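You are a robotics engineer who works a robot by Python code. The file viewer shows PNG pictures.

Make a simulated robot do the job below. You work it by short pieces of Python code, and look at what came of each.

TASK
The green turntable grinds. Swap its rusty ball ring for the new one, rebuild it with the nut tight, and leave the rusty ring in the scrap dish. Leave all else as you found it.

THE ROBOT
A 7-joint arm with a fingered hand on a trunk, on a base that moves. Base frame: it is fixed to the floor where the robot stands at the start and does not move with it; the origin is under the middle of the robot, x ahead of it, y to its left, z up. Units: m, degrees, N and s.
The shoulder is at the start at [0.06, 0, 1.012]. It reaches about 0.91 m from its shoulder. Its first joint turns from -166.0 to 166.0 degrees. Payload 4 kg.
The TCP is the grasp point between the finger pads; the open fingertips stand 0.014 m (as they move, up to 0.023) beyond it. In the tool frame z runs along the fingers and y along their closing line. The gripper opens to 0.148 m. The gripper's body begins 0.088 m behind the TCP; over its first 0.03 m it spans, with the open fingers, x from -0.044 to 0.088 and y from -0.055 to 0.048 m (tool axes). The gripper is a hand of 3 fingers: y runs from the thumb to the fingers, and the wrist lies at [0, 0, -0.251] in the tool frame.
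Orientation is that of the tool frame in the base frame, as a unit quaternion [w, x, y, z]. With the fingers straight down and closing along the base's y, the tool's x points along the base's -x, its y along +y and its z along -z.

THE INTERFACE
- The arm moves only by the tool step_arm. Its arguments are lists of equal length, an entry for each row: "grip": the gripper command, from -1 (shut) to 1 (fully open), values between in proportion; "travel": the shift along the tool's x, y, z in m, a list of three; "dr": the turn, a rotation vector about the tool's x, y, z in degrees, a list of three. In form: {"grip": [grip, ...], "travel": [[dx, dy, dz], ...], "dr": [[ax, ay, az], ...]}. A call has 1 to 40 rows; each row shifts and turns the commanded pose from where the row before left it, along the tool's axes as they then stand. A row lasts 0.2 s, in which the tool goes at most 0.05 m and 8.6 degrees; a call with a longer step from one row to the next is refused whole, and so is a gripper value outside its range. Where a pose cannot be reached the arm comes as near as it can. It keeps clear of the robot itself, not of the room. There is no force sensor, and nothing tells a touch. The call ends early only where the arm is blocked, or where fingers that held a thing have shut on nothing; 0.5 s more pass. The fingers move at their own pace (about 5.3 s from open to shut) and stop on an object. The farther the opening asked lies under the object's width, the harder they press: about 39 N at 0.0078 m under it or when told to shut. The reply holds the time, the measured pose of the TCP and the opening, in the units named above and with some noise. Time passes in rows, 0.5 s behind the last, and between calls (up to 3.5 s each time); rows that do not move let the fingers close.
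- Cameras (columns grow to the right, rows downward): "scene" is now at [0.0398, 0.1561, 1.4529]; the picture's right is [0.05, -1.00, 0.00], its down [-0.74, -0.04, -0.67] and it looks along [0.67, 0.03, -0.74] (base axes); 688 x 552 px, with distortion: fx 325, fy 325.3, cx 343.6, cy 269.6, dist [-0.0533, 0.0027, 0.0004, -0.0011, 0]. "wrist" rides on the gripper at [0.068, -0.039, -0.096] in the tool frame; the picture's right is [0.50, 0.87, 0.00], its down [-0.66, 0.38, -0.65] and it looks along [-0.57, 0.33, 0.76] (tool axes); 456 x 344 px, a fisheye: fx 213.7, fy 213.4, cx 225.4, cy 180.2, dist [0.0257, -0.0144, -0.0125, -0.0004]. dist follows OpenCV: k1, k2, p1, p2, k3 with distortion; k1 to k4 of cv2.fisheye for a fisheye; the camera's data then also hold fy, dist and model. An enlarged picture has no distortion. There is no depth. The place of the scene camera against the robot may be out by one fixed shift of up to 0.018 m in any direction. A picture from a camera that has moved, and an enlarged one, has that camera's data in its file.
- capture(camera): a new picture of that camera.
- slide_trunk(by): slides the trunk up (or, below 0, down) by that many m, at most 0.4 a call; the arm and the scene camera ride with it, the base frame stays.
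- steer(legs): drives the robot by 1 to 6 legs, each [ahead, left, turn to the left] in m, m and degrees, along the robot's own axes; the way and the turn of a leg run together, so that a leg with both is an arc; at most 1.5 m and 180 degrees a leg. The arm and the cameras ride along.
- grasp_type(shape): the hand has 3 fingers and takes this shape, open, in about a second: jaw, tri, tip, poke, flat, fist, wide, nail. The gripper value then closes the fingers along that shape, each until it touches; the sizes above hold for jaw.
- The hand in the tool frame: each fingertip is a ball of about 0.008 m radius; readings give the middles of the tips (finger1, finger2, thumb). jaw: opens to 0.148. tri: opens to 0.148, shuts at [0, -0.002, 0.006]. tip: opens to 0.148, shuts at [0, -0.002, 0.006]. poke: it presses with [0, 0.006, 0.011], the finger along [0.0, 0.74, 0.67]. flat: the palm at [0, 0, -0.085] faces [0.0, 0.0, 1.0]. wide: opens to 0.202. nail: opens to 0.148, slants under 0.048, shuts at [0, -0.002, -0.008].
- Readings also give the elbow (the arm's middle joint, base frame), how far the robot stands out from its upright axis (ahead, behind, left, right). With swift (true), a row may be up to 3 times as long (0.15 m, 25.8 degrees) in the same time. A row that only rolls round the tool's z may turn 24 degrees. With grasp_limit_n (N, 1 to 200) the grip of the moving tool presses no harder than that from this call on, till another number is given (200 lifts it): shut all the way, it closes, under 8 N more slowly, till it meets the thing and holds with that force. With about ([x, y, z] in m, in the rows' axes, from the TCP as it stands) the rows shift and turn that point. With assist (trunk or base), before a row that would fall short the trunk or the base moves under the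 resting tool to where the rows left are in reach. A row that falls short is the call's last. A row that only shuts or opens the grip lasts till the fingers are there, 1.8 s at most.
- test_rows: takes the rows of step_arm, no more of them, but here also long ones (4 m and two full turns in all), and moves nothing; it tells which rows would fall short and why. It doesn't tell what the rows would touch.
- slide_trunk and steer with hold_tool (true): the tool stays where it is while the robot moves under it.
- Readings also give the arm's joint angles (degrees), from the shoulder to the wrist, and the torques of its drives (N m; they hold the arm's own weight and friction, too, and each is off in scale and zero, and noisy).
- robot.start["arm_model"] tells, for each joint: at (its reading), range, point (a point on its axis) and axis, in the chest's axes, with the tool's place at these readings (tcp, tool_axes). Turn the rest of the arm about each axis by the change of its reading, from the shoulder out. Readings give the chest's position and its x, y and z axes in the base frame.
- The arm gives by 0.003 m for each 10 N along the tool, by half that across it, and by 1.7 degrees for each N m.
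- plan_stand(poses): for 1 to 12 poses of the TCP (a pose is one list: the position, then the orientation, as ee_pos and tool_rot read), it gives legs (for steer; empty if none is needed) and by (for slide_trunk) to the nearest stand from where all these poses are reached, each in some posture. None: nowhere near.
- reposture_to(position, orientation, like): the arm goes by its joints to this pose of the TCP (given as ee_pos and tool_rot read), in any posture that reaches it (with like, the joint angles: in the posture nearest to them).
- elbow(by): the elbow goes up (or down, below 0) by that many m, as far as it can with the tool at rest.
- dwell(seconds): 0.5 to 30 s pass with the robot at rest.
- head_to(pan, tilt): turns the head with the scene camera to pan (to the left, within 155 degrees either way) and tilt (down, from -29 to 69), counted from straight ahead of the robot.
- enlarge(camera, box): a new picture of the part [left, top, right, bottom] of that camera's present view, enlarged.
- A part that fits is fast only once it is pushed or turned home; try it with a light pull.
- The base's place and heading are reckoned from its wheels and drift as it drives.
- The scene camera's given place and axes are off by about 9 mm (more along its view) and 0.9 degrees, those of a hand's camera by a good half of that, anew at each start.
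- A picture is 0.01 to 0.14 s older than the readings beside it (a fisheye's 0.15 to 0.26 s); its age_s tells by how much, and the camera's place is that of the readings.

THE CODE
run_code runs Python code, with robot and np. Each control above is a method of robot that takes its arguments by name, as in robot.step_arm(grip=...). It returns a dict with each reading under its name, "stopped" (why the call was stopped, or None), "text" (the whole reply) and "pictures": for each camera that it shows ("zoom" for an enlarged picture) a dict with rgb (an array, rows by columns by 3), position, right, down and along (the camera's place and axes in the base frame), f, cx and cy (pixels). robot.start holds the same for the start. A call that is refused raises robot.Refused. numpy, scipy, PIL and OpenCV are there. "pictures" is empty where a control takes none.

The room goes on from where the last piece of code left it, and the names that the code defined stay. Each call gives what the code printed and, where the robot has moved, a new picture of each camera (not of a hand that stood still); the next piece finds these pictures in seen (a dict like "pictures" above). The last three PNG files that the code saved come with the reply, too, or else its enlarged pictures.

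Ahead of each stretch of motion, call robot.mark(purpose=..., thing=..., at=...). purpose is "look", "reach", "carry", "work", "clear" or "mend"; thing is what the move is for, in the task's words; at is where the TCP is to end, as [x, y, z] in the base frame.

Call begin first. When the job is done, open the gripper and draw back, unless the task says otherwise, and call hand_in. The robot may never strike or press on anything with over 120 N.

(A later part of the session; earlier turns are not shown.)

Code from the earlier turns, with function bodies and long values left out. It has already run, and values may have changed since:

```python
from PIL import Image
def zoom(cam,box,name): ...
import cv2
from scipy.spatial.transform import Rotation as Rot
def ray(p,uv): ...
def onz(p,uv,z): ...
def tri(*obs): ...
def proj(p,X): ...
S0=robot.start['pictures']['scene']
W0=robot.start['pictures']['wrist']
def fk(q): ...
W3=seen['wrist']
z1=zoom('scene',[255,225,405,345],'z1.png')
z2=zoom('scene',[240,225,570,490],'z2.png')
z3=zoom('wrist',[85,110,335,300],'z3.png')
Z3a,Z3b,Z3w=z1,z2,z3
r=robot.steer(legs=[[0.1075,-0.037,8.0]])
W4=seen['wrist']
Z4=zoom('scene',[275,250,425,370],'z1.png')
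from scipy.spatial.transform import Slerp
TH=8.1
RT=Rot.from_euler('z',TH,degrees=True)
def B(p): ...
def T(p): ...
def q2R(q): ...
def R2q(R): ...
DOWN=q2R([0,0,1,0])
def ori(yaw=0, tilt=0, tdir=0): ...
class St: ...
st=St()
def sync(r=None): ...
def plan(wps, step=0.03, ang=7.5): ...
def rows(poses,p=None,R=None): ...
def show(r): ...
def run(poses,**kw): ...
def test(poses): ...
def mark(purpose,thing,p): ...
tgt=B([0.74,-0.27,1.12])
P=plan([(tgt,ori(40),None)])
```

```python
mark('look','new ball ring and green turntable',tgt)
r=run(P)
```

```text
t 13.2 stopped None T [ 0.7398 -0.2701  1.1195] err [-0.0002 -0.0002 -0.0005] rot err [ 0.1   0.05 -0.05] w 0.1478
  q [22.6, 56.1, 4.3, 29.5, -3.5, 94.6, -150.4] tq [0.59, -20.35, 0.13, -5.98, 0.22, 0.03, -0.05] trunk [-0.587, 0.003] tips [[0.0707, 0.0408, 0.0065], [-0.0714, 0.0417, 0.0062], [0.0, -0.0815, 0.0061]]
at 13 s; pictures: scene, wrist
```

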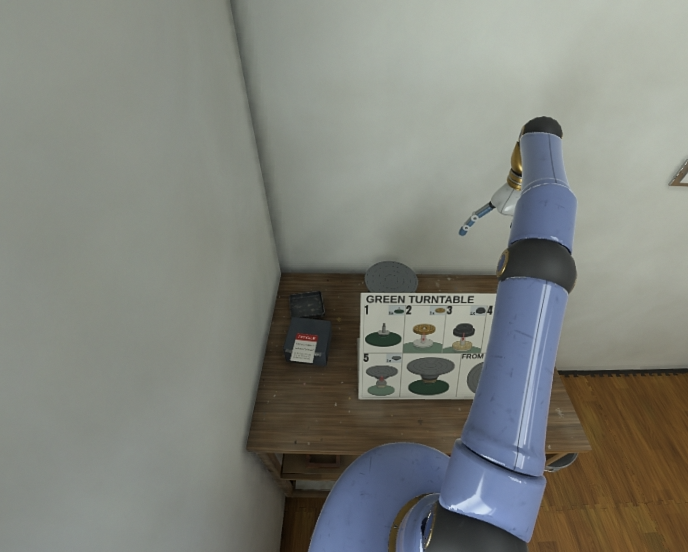

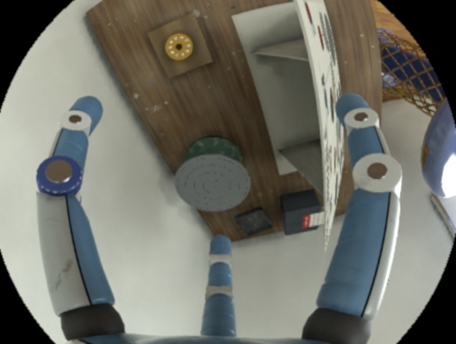

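```python
S5=seen['scene'];W5=seen['wrist']
Z5a=zoom('wrist',[140,5,220,85],'z1.png')
Z5b=zoom('wrist',[165,125,265,225],'z2.png')
Z5c=zoom('wrist',[130,0,390,260],'z3.png')
for n,z in (('z1.png',Z5a),('z2.png',Z5b),('z3.png',Z5c)):
    Image.fromarray(z['rgb']).resize((912,912),Image.LANCZOS).save(n);print({a:b for a,b in z.items() if a!='rgb'},z['rgb'].shape)
```

```text
{'position': array([ 0.757 , -0.2395,  1.2156]), 'right': array([-0.9781,  0.2083,  0.0007]), 'down': array([0.1579, 0.7393, 0.6546]), 'along': array([ 0.1358,  0.6404, -0.756 ]), 'f': 670.9, 'cx': 425.4, 'cy': 775.0, 'age_s': 0.232} (456, 456, 3)
{'position': array([ 0.757 , -0.2395,  1.2156]), 'right': array([-0.9781,  0.2083,  0.0007]), 'down': array([0.1579, 0.7393, 0.6546]), 'along': array([ 0.1358,  0.6404, -0.756 ]), 'f': 932.0, 'cx': 276.6, 'cy': 252.5, 'age_s': 0.232} (456, 456, 3)
{'position': array([ 0.757 , -0.2395,  1.2156]), 'right': array([-0.9781,  0.2083,  0.0007]), 'down': array([0.1579, 0.7393, 0.6546]), 'along': array([ 0.1358,  0.6404, -0.756 ]), 'f': 162.7, 'cx': 107.0, 'cy': 348.6, 'age_s': 0.232} (456, 456, 3)
at 13 s; pictures: z1.png, z2.png, z3.png
```

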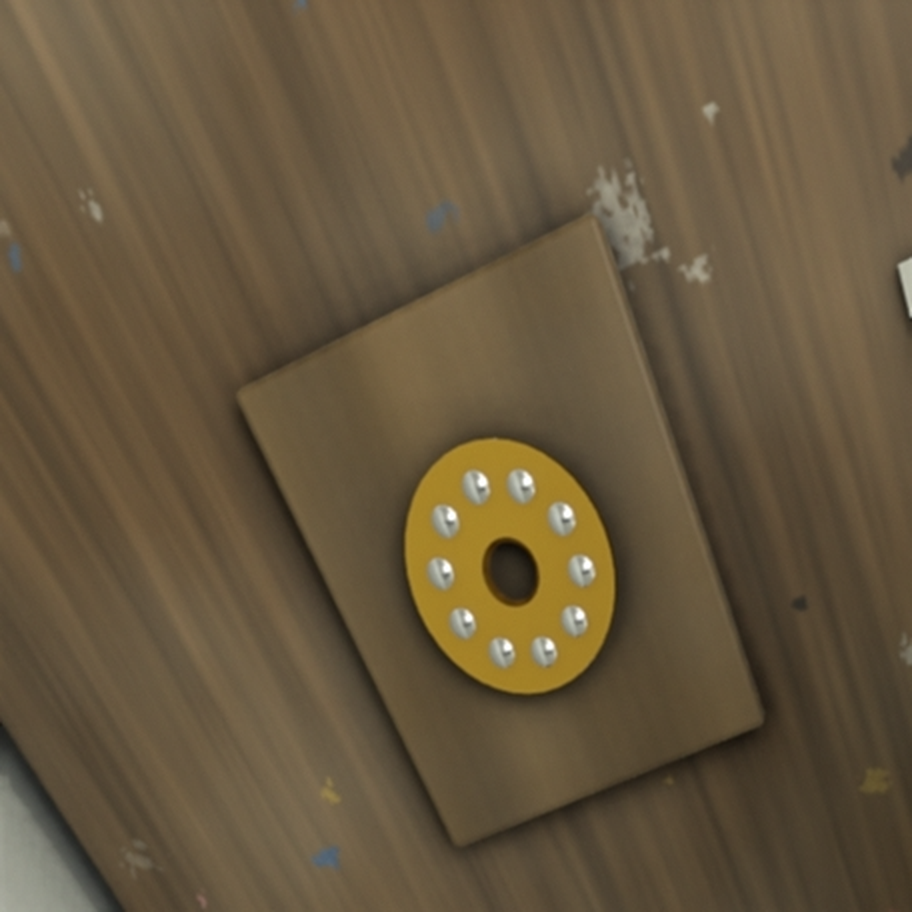

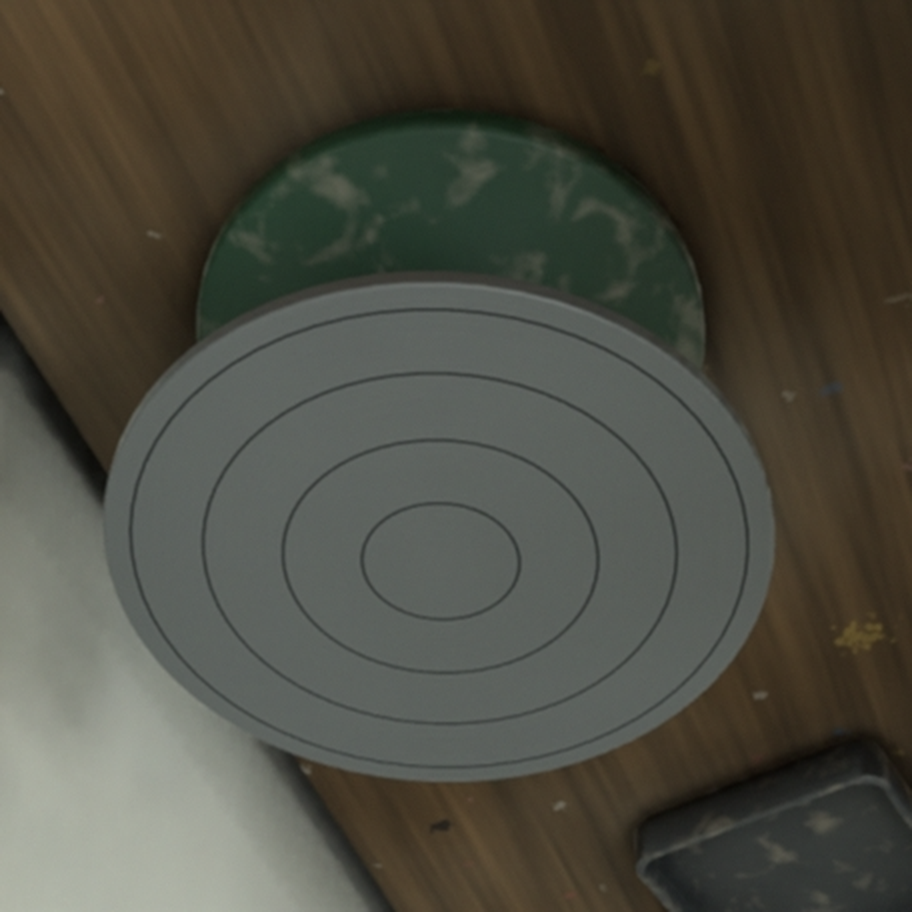

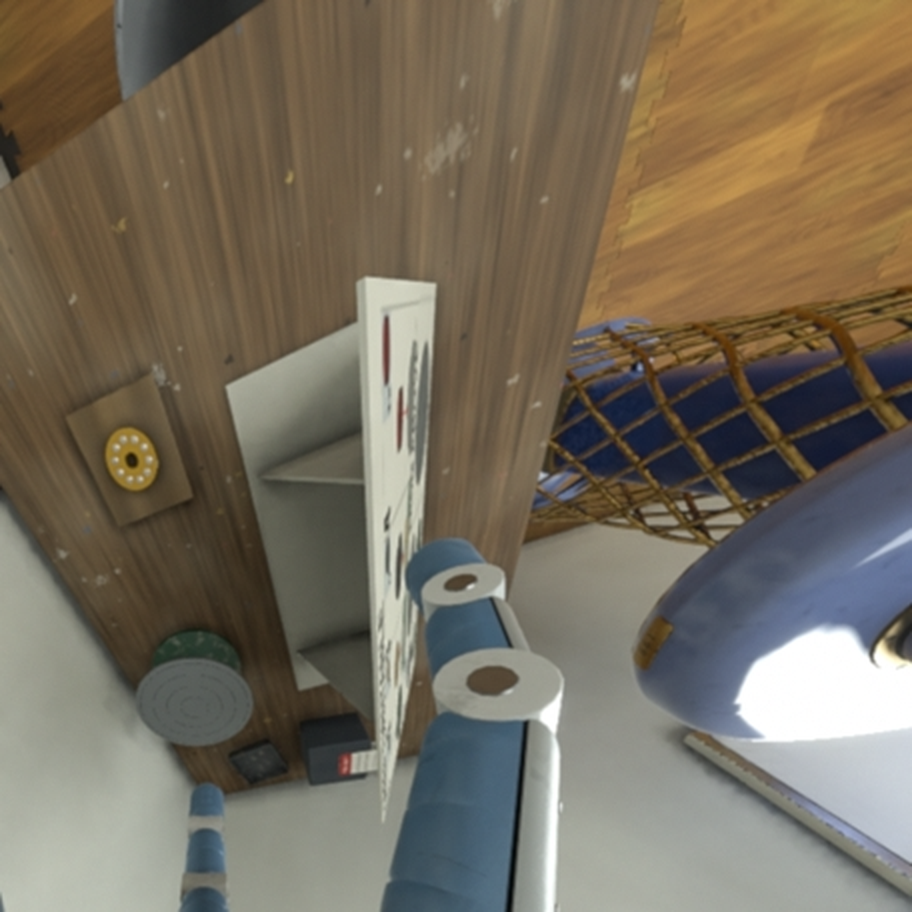

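```python
h=lambda u,v:((u+0.5)/2-0.5,(v+0.5)/2-0.5)
x,e=tri((Z5b,h(441,563)),(Z4,(531,131)));print('platter c',T(x),e)
x,e=tri((Z5b,h(441,563)),(Z3a,(509,148)));print('platter c',T(x),e)
x,e=tri((Z5b,h(860,635)),(Z4,(294,315)));print('spot',T(x),e)
x,e=tri((Z5b,h(440,826)),(Z4,(243,137)));print('spot2',T(x),e)
x,e=tri((Z5b,h(559,806)),(Z4,(234,179)));print('spot3',T(x),e)
x,e=tri((Z5b,h(759,696)),(Z4,(273,213)));print('spot4',T(x),e)
def circfit(p,uvs,z):
    X=np.array([T(onz(p,uv,z)) for uv in uvs])[:,:2]
    A=np.c_[2*X,np.ones(len(X))];s=np.linalg.lstsq(A,(X**2).sum(1),rcond=None)[0]
    rr=np.sqrt(s[2]+s[0]**2+s[1]**2)
    return s[:2],round(2*rr,4),round(float(np.std(np.linalg.norm(X-s[:2],axis=1))),5)
for z in (0.83,0.84,0.85): print('platter',z,circfit(Z5b,[h(104,525),h(775,530),h(450,781),h(430,281)],z))
print('base',circfit(Z5b,[h(195,320),h(706,320),h(450,110),h(260,185),h(640,185)],0.755))
print('ring',circfit(Z5a,[h(405,550),h(616,580),h(497,437),h(525,694)],0.77),circfit(Z5a,[h(483,568),h(539,575),h(508,537),h(515,606)],0.77))
print('block',[T(onz(Z5a,h(*uv),0.76)) for uv in ((237,394),(592,213),(762,720),(458,847))])
print('foot',[T(onz(Z5c,h(*uv),0.752)) for uv in ((226,386),(298,689),(436,283))])
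print('top',[T(onz(Z5c,h(*uv),1.02)) for uv in ((357,283),(367,277),(384,822))])
print('table edge',[T(onz(Z5c,h(*uv),0.75)) for uv in ((660,0),(580,330),(525,540),(0,190),(262,0),(0,490),(195,790))])
print('chest',[T(onz(Z5c,h(634,660),z)) for z in (0.9,0.95,1.0)])
print('box',[T(onz(Z5c,h(*uv),0.75)) for uv in ((301,722),(357,714))],[T(onz(Z4,uv,0.75)) for uv in ((55,511),(235,528))])
print('dish',[T(onz(Z4,uv,0.775)) for uv in ((68,203),(213,184),(229,287),(75,306))])
print('robot',T([0.1065,-0.0295,0]))
```

```text
platter c [ 0.8557 -0.0423  0.8521] [0.003218811730328294, 0.003218811730328447]
platter c [ 0.8547 -0.0433  0.8517] [0.00450315317130755, 0.0045031531713076445]
spot [0.771  0.1231 0.7524] [0.003071784867901079, 0.0030717848679009843]
spot2 [0.9452 0.1654 0.7532] [0.005162487113387772, 0.005162487113387678]
spot3 [0.8992 0.1705 0.7537] [0.004147351509233017, 0.004147351509232829]
spot4 [0.8212 0.131  0.7792] [0.014606971207803405, 0.014606971207803621]
platter 0.83 (array([ 0.867 , -0.0219]), np.float64(0.1875), 0.00022)
platter 0.84 (array([ 0.863 , -0.0302]), np.float64(0.1826), 0.00021)
platter 0.85 (array([ 0.8591, -0.0386]), np.float64(0.1778), 0.00021)
base (array([ 0.8583, -0.0423]), np.float64(0.154), 0.00079)
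ring (array([ 0.8142, -0.3401]), np.float64(0.056), 1e-05) (array([ 0.8142, -0.3401]), np.float64(0.015), 4e-05)
block [array([ 0.8641, -0.397 ,  0.76  ]), array([ 0.7631, -0.3952,  0.76  ]), array([ 0.7651, -0.2838,  0.76  ]), array([ 0.8663, -0.2849,  0.76  ])]
foot [array([ 0.6962, -0.3615,  0.752 ]), array([0.7018, 0.0664, 0.752 ]), array([ 0.498 , -0.3599,  0.752 ])]
top [array([ 0.6519, -0.3609,  1.02  ]), array([ 0.6483, -0.361 ,  1.02  ]), array([0.6519, 0.0683, 1.02  ])]
table edge [array([ 0.3664, -0.4378,  0.75  ]), array([ 0.3655, -0.2817,  0.75  ]), array([ 0.3695, -0.0837,  0.75  ]), array([ 0.8302, -0.5321,  0.75  ]), array([ 0.6142, -0.5285,  0.75  ]), array([ 0.9843, -0.3695,  0.75  ]), array([1.0054, 0.3057, 0.75  ])]
chest [array([0.3298, 0.027 , 0.9   ]), array([ 0.3909, -0.0317,  0.95  ]), array([ 0.4521, -0.0905,  1.    ])]
box [array([0.7121, 0.1563, 0.75  ]), array([0.604 , 0.1722, 0.75  ])] [array([0.617 , 0.2712, 0.75  ]), array([0.6054, 0.1569, 0.75  ])]
dish [array([0.8514, 0.2881, 0.775 ]), array([0.8701, 0.1828, 0.775 ]), array([0.7748, 0.1669, 0.775 ]), array([0.7583, 0.2722, 0.775 ])]
robot [ 0.1013 -0.0442  0.    ]
at 13 s; pictures: none, as the robot has not moved
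```

```python
print(st.r['stands out'])
def ortho(p,z,u0,u1,v0,v1,res):
    us=np.arange(u1,u0,-res);vs=np.arange(v1,v0,-res)
    U,V=np.meshgrid(us,vs,indexing='ij')
    X=RT.apply(np.c_[U.ravel(),V.ravel(),np.full(U.size,z)])
    uv=proj(p,X).reshape(len(us),len(vs),2).astype(np.float32)
    return cv2.remap(p['rgb'],uv[...,0],uv[...,1],cv2.INTER_CUBIC)
def grid(im,u0,u1,v0,v1,res,d):
    im=im.copy()
    for u in np.arange(np.ceil(u0/d)*d,u1,d):
        y=int(round((u1-u)/res));im[y:y+1,::4]=(255,255,0);cv2.putText(im,'%.3f'%u,(0,y),0,0.4,(255,255,0))
    for v in np.arange(np.ceil(v0/d)*d,v1,d):
        x=int(round((v1-v)/res));im[::4,x:x+1]=(255,255,0);cv2.putText(im,'%.3f'%v,(x,12),0,0.4,(255,255,0))
    return im
a=(0.0,0.6,-0.5,0.4,0.001)
Image.fromarray(grid(ortho(W0,0.15,*a),*a,0.05)).save('z1.png')
Image.fromarray(grid(ortho(W3,0.15,*a),*a,0.05)).save('z2.png')
Image.fromarray(grid(ortho(Z3b,0.0,*a),*a,0.05)).save('z3.png')
```

```text
[0.701, 0.346, 0.329, 0.33]
at 13 s; pictures: z1.png, z2.png, z3.png
```

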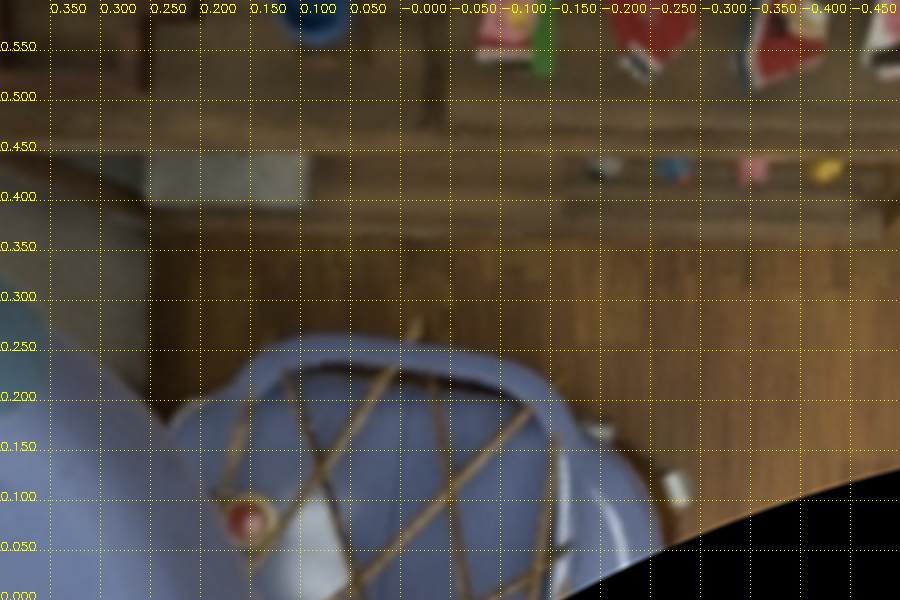

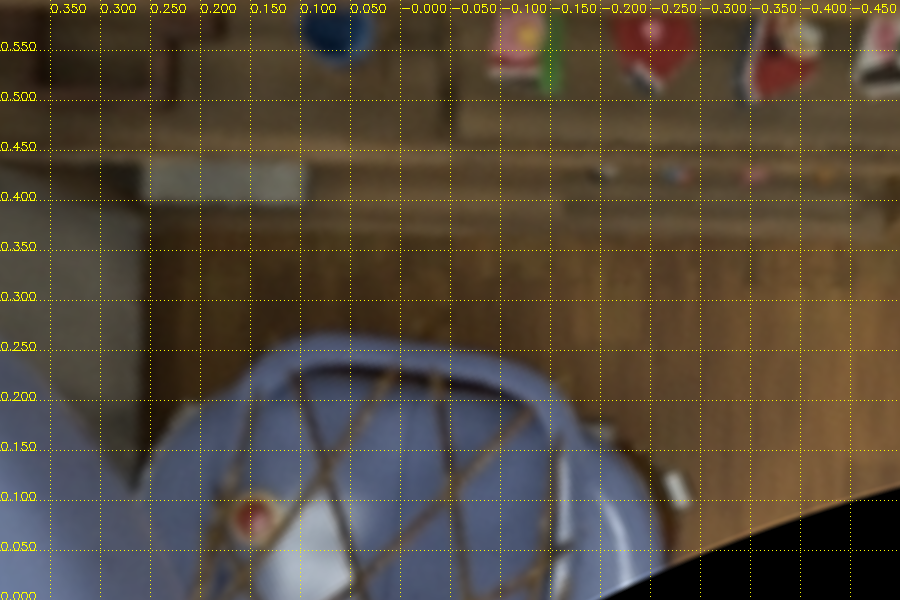

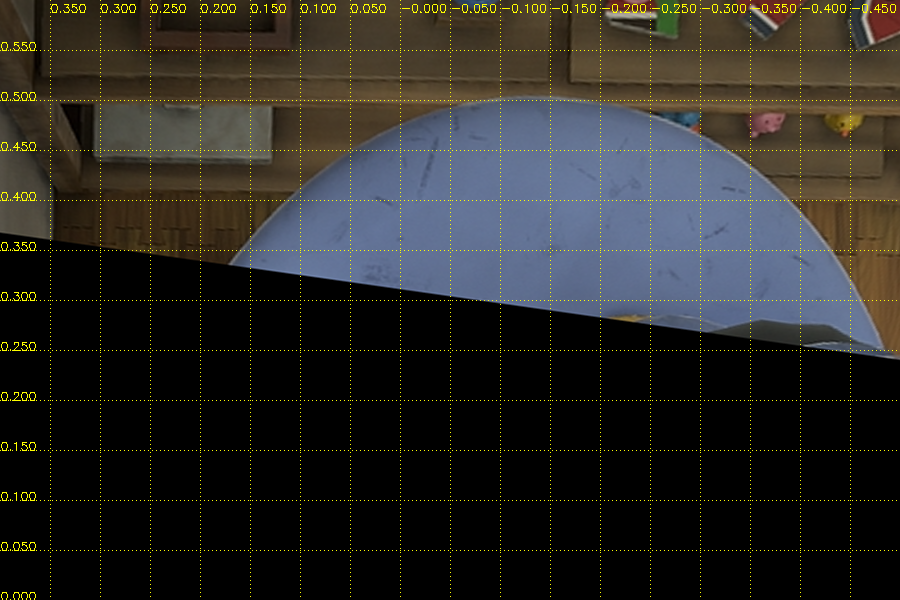

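```python
for u in (0.80,0.81,0.815,0.82,0.825):
    P=plan([(B([0.78,-0.044,1.08]),ori(0),None),(B([u,-0.044,0.90]),ori(0),None),(B([u,-0.044,0.836]),ori(0),None)],step=0.04)
    print(u,robot.test_rows(**rows(P))['text'][:330].split('fingertips')[0])
Z5d=zoom('wrist',[225,175,335,255],'z1.png')
Image.fromarray(Z5d['rgb']).resize((Z5d['rgb'].shape[1]*2,Z5d['rgb'].shape[0]*2),Image.LANCZOS).save('z1.png')
Z5s=zoom('scene',[230,280,440,470],'z2.png')
```

```text
0.8 every row is in reach

0.81 every row is in reach

0.815 every row is in reach

0.82 every row is in reach

0.825 every row is in reach
at 13 s; pictures: scene, wrist, z1.png, z2.png
```

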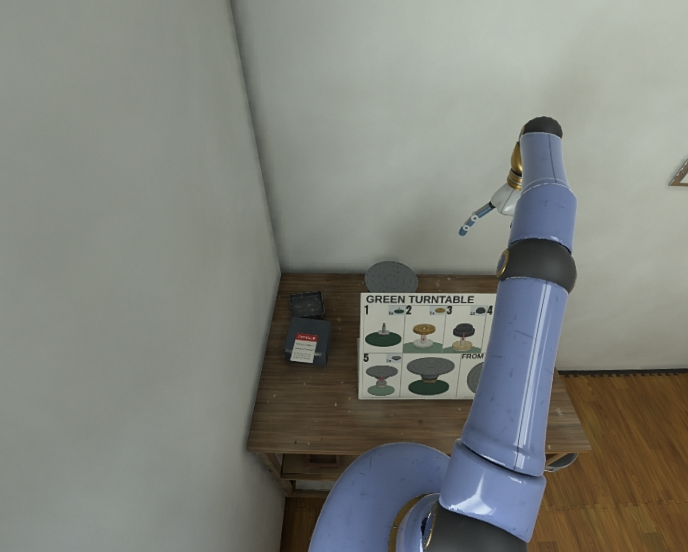

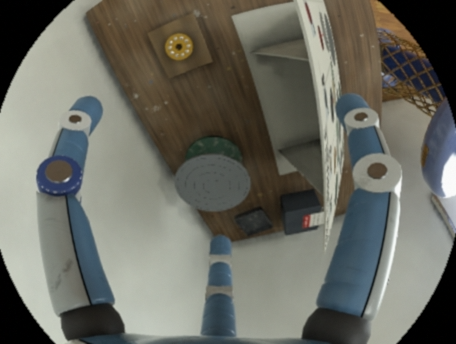

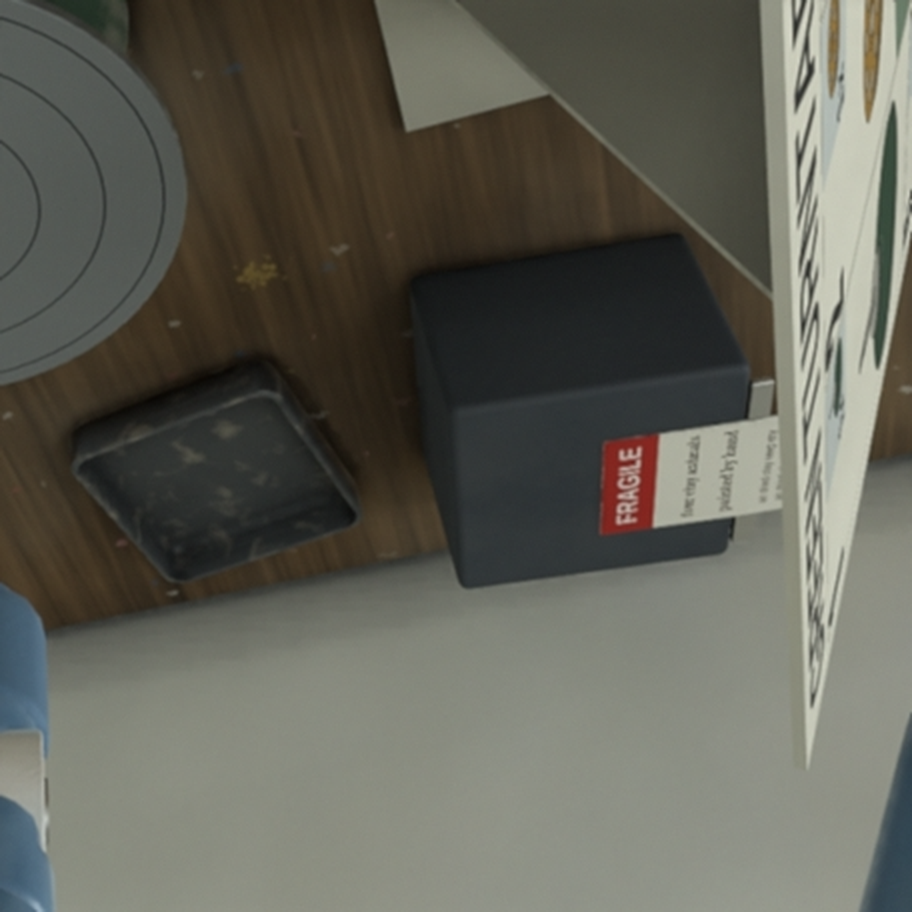

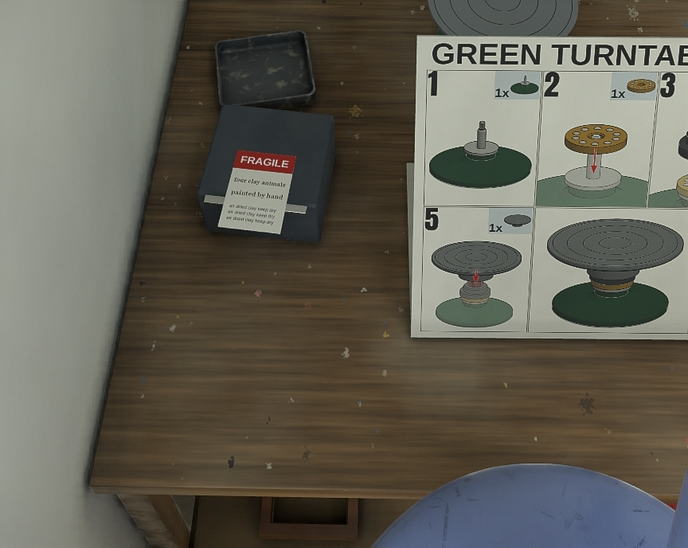

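```python
for n,a,b in (('box top BR',(455,408),(333,116)),('box top BL',(465,585),(222,106)),('label TL',(600,534),(236,150)),('label TR',(603,441),(296,155)),('dish BR',(76,467),(304,32)),('dish BL',(176,581),(216,42)),('dish FR',(275,392),(314,93))):
    x,e=tri((Z5d,h(*a)),(Z5s,b));print(n,T(x),round(e[0],4))
print('label low',[T(onz(Z5s,uv,0.84)) for uv in ((219,228),(280,235))])
print('FL corner',T(onz(Z5s,(90,487),0.75)),'board BL',T(onz(Z5s,(412,337),0.75)))
for u in (0.83,0.835,0.84,0.85):
    P=plan([(B([0.78,-0.044,1.08]),ori(0),None),(B([u,-0.044,0.90]),ori(0),None),(B([u,-0.044,0.836]),ori(0),None)],step=0.04)
    print(u,robot.test_rows(**rows(P))['text'][:530])
print(T(st.r['chest position']),st.r['chest axes'],st.r['robot x, y, heading'])
P=plan([(B([0.78,-0.044,1.1]),ori(0),None),(B([0.465,0.2,1.08]),ori(-60),None),(B([0.465,0.2,0.78]),ori(-90),None)],step=0.04);test(P)
```

```text
box top BR [0.7091 0.1446 0.8266] 0.0025
box top BL [0.7233 0.2611 0.8267] 0.004
label TL [0.6659 0.24   0.83  ] 0.003
label TR [0.6589 0.1796 0.8303] 0.0022
dish BR [0.8715 0.1859 0.7769] 0.0057
dish BL [0.8553 0.289  0.7755] 0.0045
dish FR [0.7781 0.1696 0.7766] 0.0036
label low [array([0.5715, 0.2436, 0.84  ]), array([0.5645, 0.1873, 0.84  ])]
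FL corner [0.3823 0.3401 0.75  ] board BL [0.5095 0.066  0.75  ]
0.83 would fall short: row 11 (row 11: the arm is stretched; short by 0.004 m and 0.0 degrees; the last pose is in reach with the trunk moved by -0.05 m; with assist the robot looks for a place from which the rows are in reach)
fingertips at the last pose, as now bent (base frame): [[0.752, 0.104, 0.829], [0.893, 0.124, 0.829], [0.84, -0.008, 0.829]]
0.835 would fall short: row 11 (row 11: the arm is stretched; short by 0.019 m and 0.0 degrees; no clear posture reaches the last pose from here; it does with the base 0.1 m ahead and 0.0 to the left; it does with the tool turned by [2.0, -15.0, 0.0] degrees about the base axes; with assist the robot looks for a place from which the rows are in reach)
fingertips at the last pose, as now bent (base frame): [[0.757, 0.104, 0.829], [0.898, 0.124, 0.829], [0.845, -0.007, 0.829]]
0.84 would fall short: row 11 (row 11: the arm is stretched; short by 0.036 m and 0.0 degrees; no clear posture reaches the last pose from here; it does with the base 0.1 m ahead and 0.0 to the left; it does with the tool turned by [2.0, -15.0, 0.0] degrees about the base axes; with assist the robot looks for a place from which the rows are in reach)
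fingertips at the last pose, as now bent (base frame): [[0.762, 0.105, 0.829], [0.902, 0.125, 0.829], [0.849, -0.007, 0.829]]
0.85 would fall short: row 10, 11 (row 10: the arm is stretched; short by 0.02 m and 0.0 degrees; no clear posture reaches the last pose from here; it does with the base 0.1 m ahead and 0.0 to the left; it does with the tool turned by [24.0, -18.0, 0.0] degrees about the base axes; with assist the robot looks for a place from which the rows are in reach)
fingertips at the last pose, as now bent (base frame): [[0.772, 0.107, 0.829], [0.912, 0.126, 0.829], [0.859, -0.005, 0.829]]
[ 0.1056 -0.0438  1.1509] [[0.99, 0.141, -0.0003], [-0.141, 0.99, 0.0], [0.0003, 0.0001, 1.0]] [0.1063, -0.0295, 8.4]
every row is in reach
fingertips at the last pose, as now bent (base frame): [[0.463, 0.339, 0.774], [0.483, 0.199, 0.774], [0.351, 0.252, 0.774]]
at 13 s; pictures: scene, wrist
```

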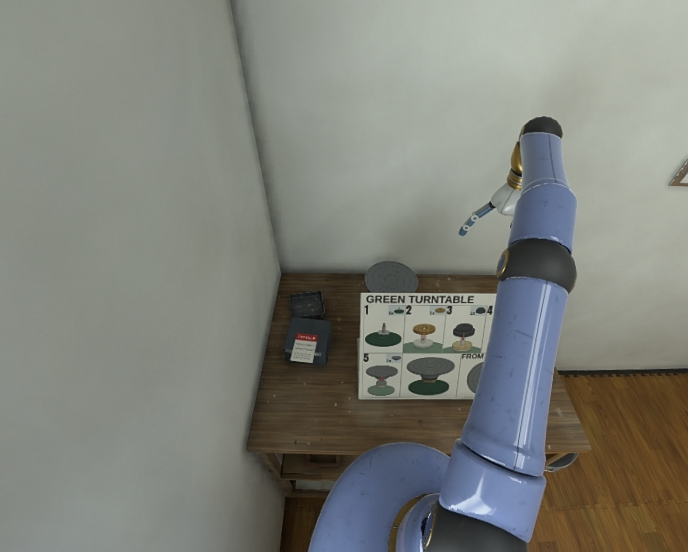

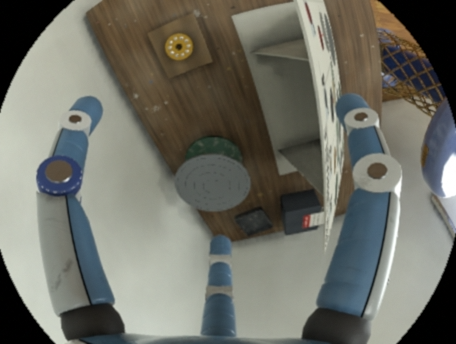

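```python
tgt=B([0.835,-0.045,0.96])
mark('reach','platter of the green turntable',tgt)
r=robot.steer(legs=[[0.032,0.008,0.0]]);print(r['stopped'],r['robot x, y, heading'],T(r['chest position']),r['stands out'],r['chest axes']);sync(r)
if not r['stopped']:
    r=robot.grasp_type(shape='wide');sync(r)
    P=plan([(B([0.81,-0.16,1.08]),ori(35),None),(tgt,ori(30),None)],step=0.025)
    test(P);r=run(P)
```

```text
None [0.1413, -0.0185, 8.5] [ 0.1372 -0.036   1.1517] [0.701, 0.331, 0.329, 0.33] [[0.9901, 0.1406, -0.0003], [-0.1406, 0.9901, -0.0001], [0.0003, 0.0001, 1.0]]
every row is in reach
fingertips at the last pose, as now bent (base frame): [[0.724, 0.059, 0.971], [0.873, 0.176, 0.972], [0.9, -0.011, 0.973]]
t 18.2 stopped None T [ 0.8336 -0.0422  0.9604] err [-0.0018  0.0026  0.0004] rot err [0.25 0.33 0.33] w 0.202
  q [2.2, 63.8, 4.1, 42.9, -3.5, 73.6, -119.6] tq [0.62, -21.42, 0.36, -5.73, 0.21, -0.03, -0.05] trunk [-0.587, 0.003] tips [[0.0949, 0.055, -0.0122], [-0.096, 0.055, -0.0127], [-0.0001, -0.109, -0.0138]]
at 18 s; pictures: scene, wrist
```

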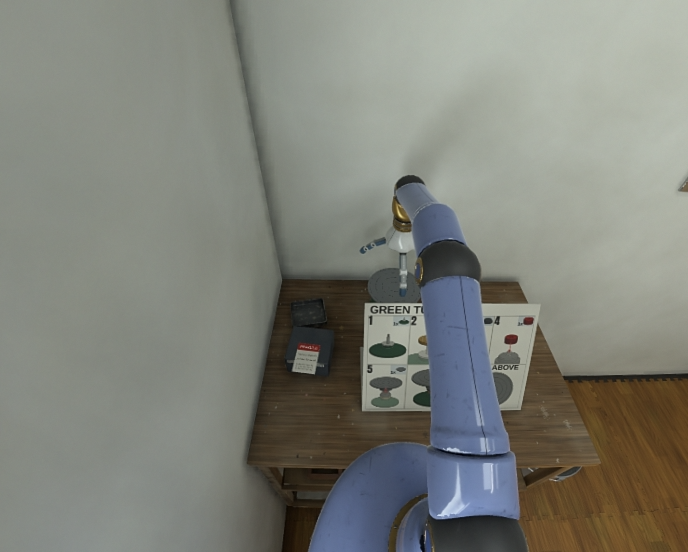

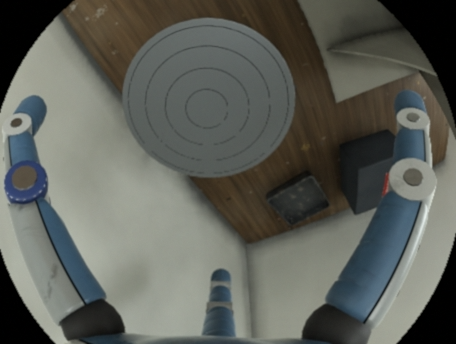

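```python
S6=seen['scene'];W6=seen['wrist']
for i in range(5):
    r=robot.capture(camera='wrist');p=r['pictures']['wrist']
    print(r.get('clock'),r.get('ee_pos'),r.get('tool_rot'),r.get('chest position'),p['position'],p['along'])
print(list(r.keys()))
def zoom2(cam,box,name,k=2):
    p=robot.enlarge(camera=cam,box=[int(b) for b in box])['pictures']['zoom']
    if name: Image.fromarray(p['rgb']).resize((p['rgb'].shape[1]*k,p['rgb'].shape[0]*k),Image.LANCZOS).save(name)
    return p
Z6a=zoom2('wrist',[112,5,307,190],'z1.png')
Z6b=zoom2('wrist',[235,85,405,255],'z2.png')
Z6s=zoom2('scene',[340,215,460,320],'z3.png',1)
print(robot.test_rows(grip=[1],travel=[[0,0,0]],dr=[[0,0,0]])['text'])
print(st.p+st.R.apply(st.r['fingertips']))
```

```text
None None None None [0.8039 0.002  1.0561] [ 0.2392  0.6107 -0.7549]
None None None None [0.8039 0.002  1.0561] [ 0.2392  0.6107 -0.7549]
None None None None [0.8039 0.002  1.0561] [ 0.2392  0.6107 -0.7549]
None None None None [0.8039 0.002  1.0561] [ 0.2392  0.6107 -0.7549]
None None None None [0.8039 0.002  1.0561] [ 0.2392  0.6107 -0.7549]
['stopped', 'text', 'taken', 'pictures']
every row is in reach
fingertips at the last pose, as now bent (base frame): [[0.724, 0.059, 0.972], [0.874, 0.177, 0.972], [0.9, -0.011, 0.974]]
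[[ 0.7244  0.0578  0.9722]
 [ 0.8746  0.1756  0.9727]
 [ 0.9003 -0.0126  0.9738]]
at 18 s; pictures: scene, wrist, z1.png, z2.png, z3.png
```

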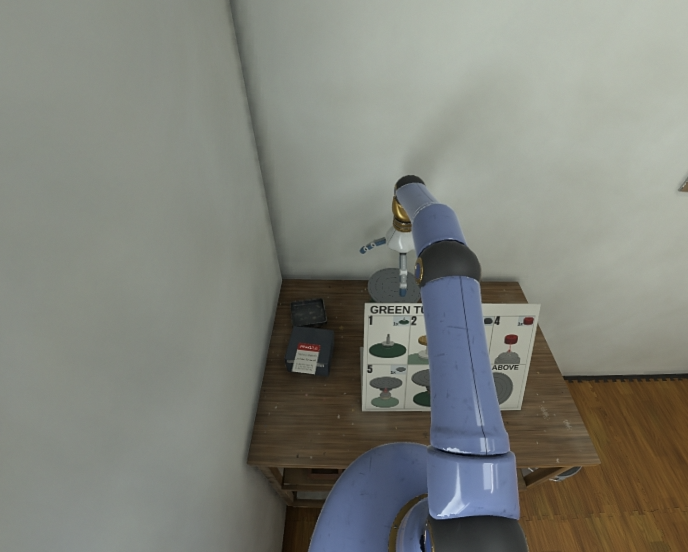

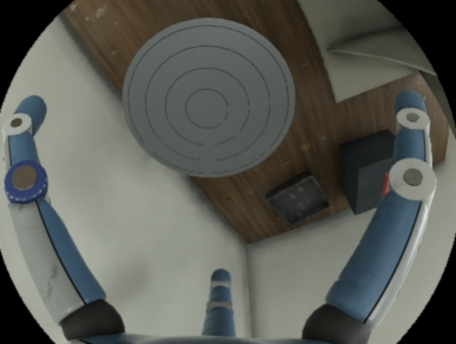

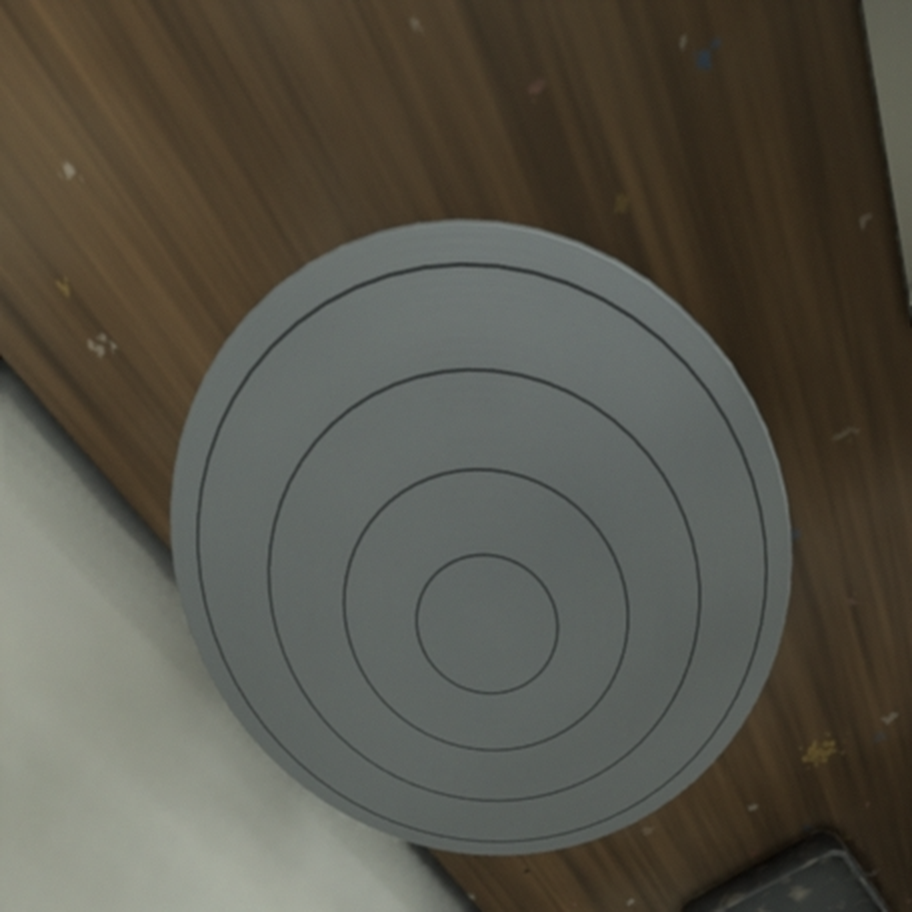

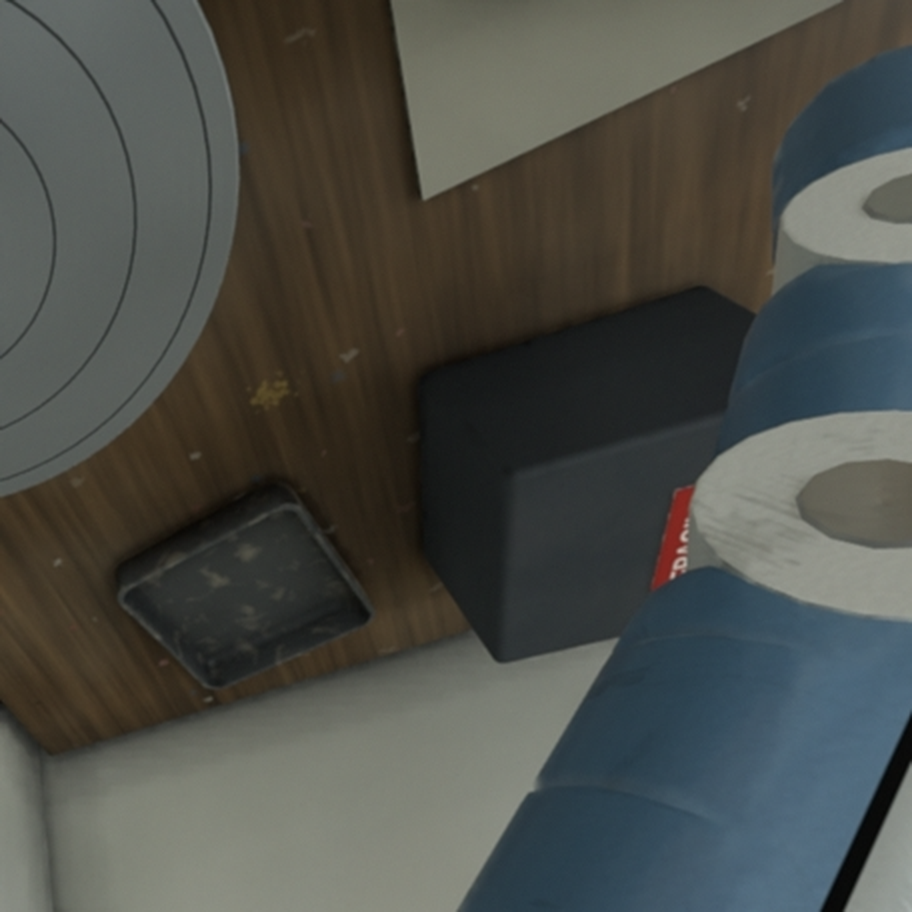

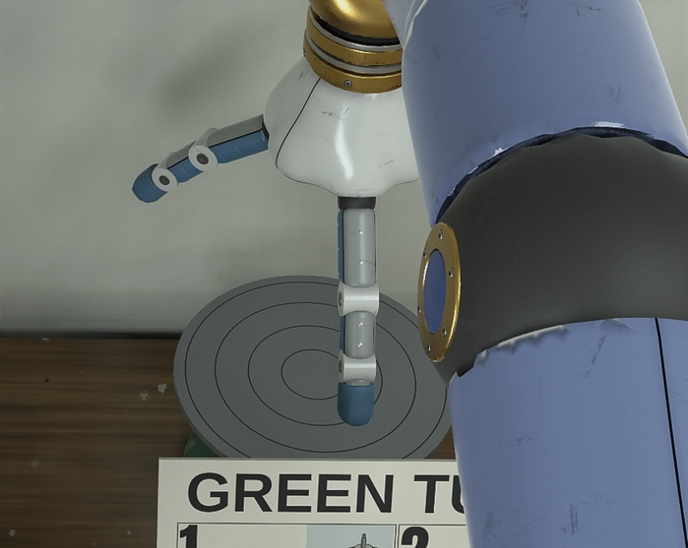

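```python
from scipy.ndimage import map_coordinates,gaussian_filter
from scipy.optimize import least_squares
def circ_pts(c,rad,z,angs):
    a=np.radians(angs);return RT.apply(np.c_[c[0]+rad*np.cos(a),c[1]+rad*np.sin(a),np.full(len(a),z)])
def trace(p,c,rad,z,w,mode='dark',angs=np.arange(0,360,5),chan=None):
    g=p['rgb'].astype(float);g=g.mean(2) if chan is None else g@np.array(chan,float)
    g=gaussian_filter(g,0.7);out=[]
    rs=np.linspace(rad-w,rad+w,161)
    for a in angs:
        X=RT.apply(np.c_[c[0]+rs*np.cos(np.radians(a)),c[1]+rs*np.sin(np.radians(a)),np.full(len(rs),z)])
        uv=proj(p,X)
        if uv.min()<1 or uv[:,0].max()>g.shape[1]-2 or uv[:,1].max()>g.shape[0]-2: continue
        s=map_coordinates(g,[uv[:,1],uv[:,0]],order=3)
        i=np.argmin(s) if mode=='dark' else np.argmin(np.gradient(s)) if mode=='fall' else np.argmax(np.gradient(s)) if mode=='rise' else np.argmax(abs(np.gradient(s)))
        out.append(uv[i])
    return np.array(out)
x,e=tri((Z5b,h(441,563)),(Z6a,h(488,629)));print(T(x),e)
obs={}
for nm,p,cu in (('5',Z5b,h(441,563)),('6',Z6a,h(488,629))):
    c=T(onz(p,cu,0.85))[:2]
    obs[nm]=trace(p,c,0.062,0.85,0.006)
    for z in (0.845,0.85,0.855): print(nm,z,circfit(p,obs[nm],z))
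for z in (0.845,0.85,0.855): print(circfit(Z6a,[h(170,530),h(793,550),h(465,218),h(495,856)],z))
for a,b in (((759,696),(753,807)),((860,635),(820,750)),((559,806),(631,902)),((788,396),(683,41))):
    x,e=tri((Z5b,h(*a)),(Z6a,h(*b)));print(T(x),e[0])
print('wall',T(onz(Z6a,h(0,358),0.75)),T(onz(Z6b,h(52,755),0.75)),T(onz(Z6b,h(460,632),0.75)))
```

```text
[ 0.8495 -0.0543  0.87  ] [0.0021023990686437153, 0.0021023990686436064]
5 0.845 (array([ 0.8617, -0.0338]), np.float64(0.1276), 0.00024)
5 0.85 (array([ 0.8597, -0.038 ]), np.float64(0.1258), 0.00023)
5 0.855 (array([ 0.8578, -0.0421]), np.float64(0.1241), 0.00023)
6 0.845 (array([ 0.8546, -0.0467]), np.float64(0.1329), 9e-05)
6 0.85 (array([ 0.8532, -0.0482]), np.float64(0.1297), 9e-05)
6 0.855 (array([ 0.8518, -0.0497]), np.float64(0.1266), 8e-05)
(array([ 0.8543, -0.0465]), np.float64(0.1882), 8e-05)
(array([ 0.853, -0.048]), np.float64(0.1838), 8e-05)
(array([ 0.8516, -0.0496]), np.float64(0.1793), 8e-05)
[0.8077 0.1123 0.7835] 0.0012420308389432316
[0.7694 0.0994 0.7798] 0.0009428496954991254
[0.8886 0.1404 0.785 ] 0.0020339676187346024
[ 0.7592 -0.1185  0.9191] 0.010362990411206453
wall [ 0.9782 -0.1885  0.75  ] [0.9856 0.3478 0.75  ] [0.7118 0.3507 0.75  ]
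at 18 s; pictures: none, as the robot has not moved
```

```python
def tiles(cam,boxes): return [zoom2(cam,b,None) for b in boxes]
WT=[[x,y,x+110,y+110] for x in (60,160,260) for y in (0,100,190)]
T6=tiles('wrist',WT)
TS6=tiles('scene',[[245,270,395,390],[235,360,385,480],[370,390,520,480],[480,360,620,475],[470,270,600,380]])
views=[] # pic, cam, pose id, stand
def addv(ps,cam,pid,stand):
    for p in ps: views.append((p,cam,pid,stand))
addv([Z3a,Z3b],'s','s3',0);addv([Z3w],'w','w3',0);addv([W0],'w','w0',0);addv([W4],'w','w4',1)
addv([Z4,Z5s],'s','s4',1);addv([Z5a,Z5b,Z5c,Z5d],'w','w5',1)
addv([Z6a,Z6b]+T6,'w','w6',2);addv(TS6,'s','s6',2)
a=(0.35,1.0,-0.55,0.36,0.001)
def mosaic(ps,z,a):
    out=None
    for p in ps:
        o=ortho(p,z,*a);m=cv2.erode((o.sum(2)>0).astype(np.uint8),np.ones((7,7)))>0
        if out is None: out=np.zeros_like(o)
        out[m]=o[m]
    return out
Image.fromarray(grid(mosaic(T6,0.75,a),*a,0.1)).save('z1.png')
Image.fromarray(grid(mosaic([Z5c,Z5a,Z5b,Z5d],0.75,a),*a,0.1)).save('z2.png')
Image.fromarray(grid(mosaic(TS6,0.75,a),*a,0.1)).save('z3.png')
```

```text
at 18 s; pictures: z1.png, z2.png, z3.png
```

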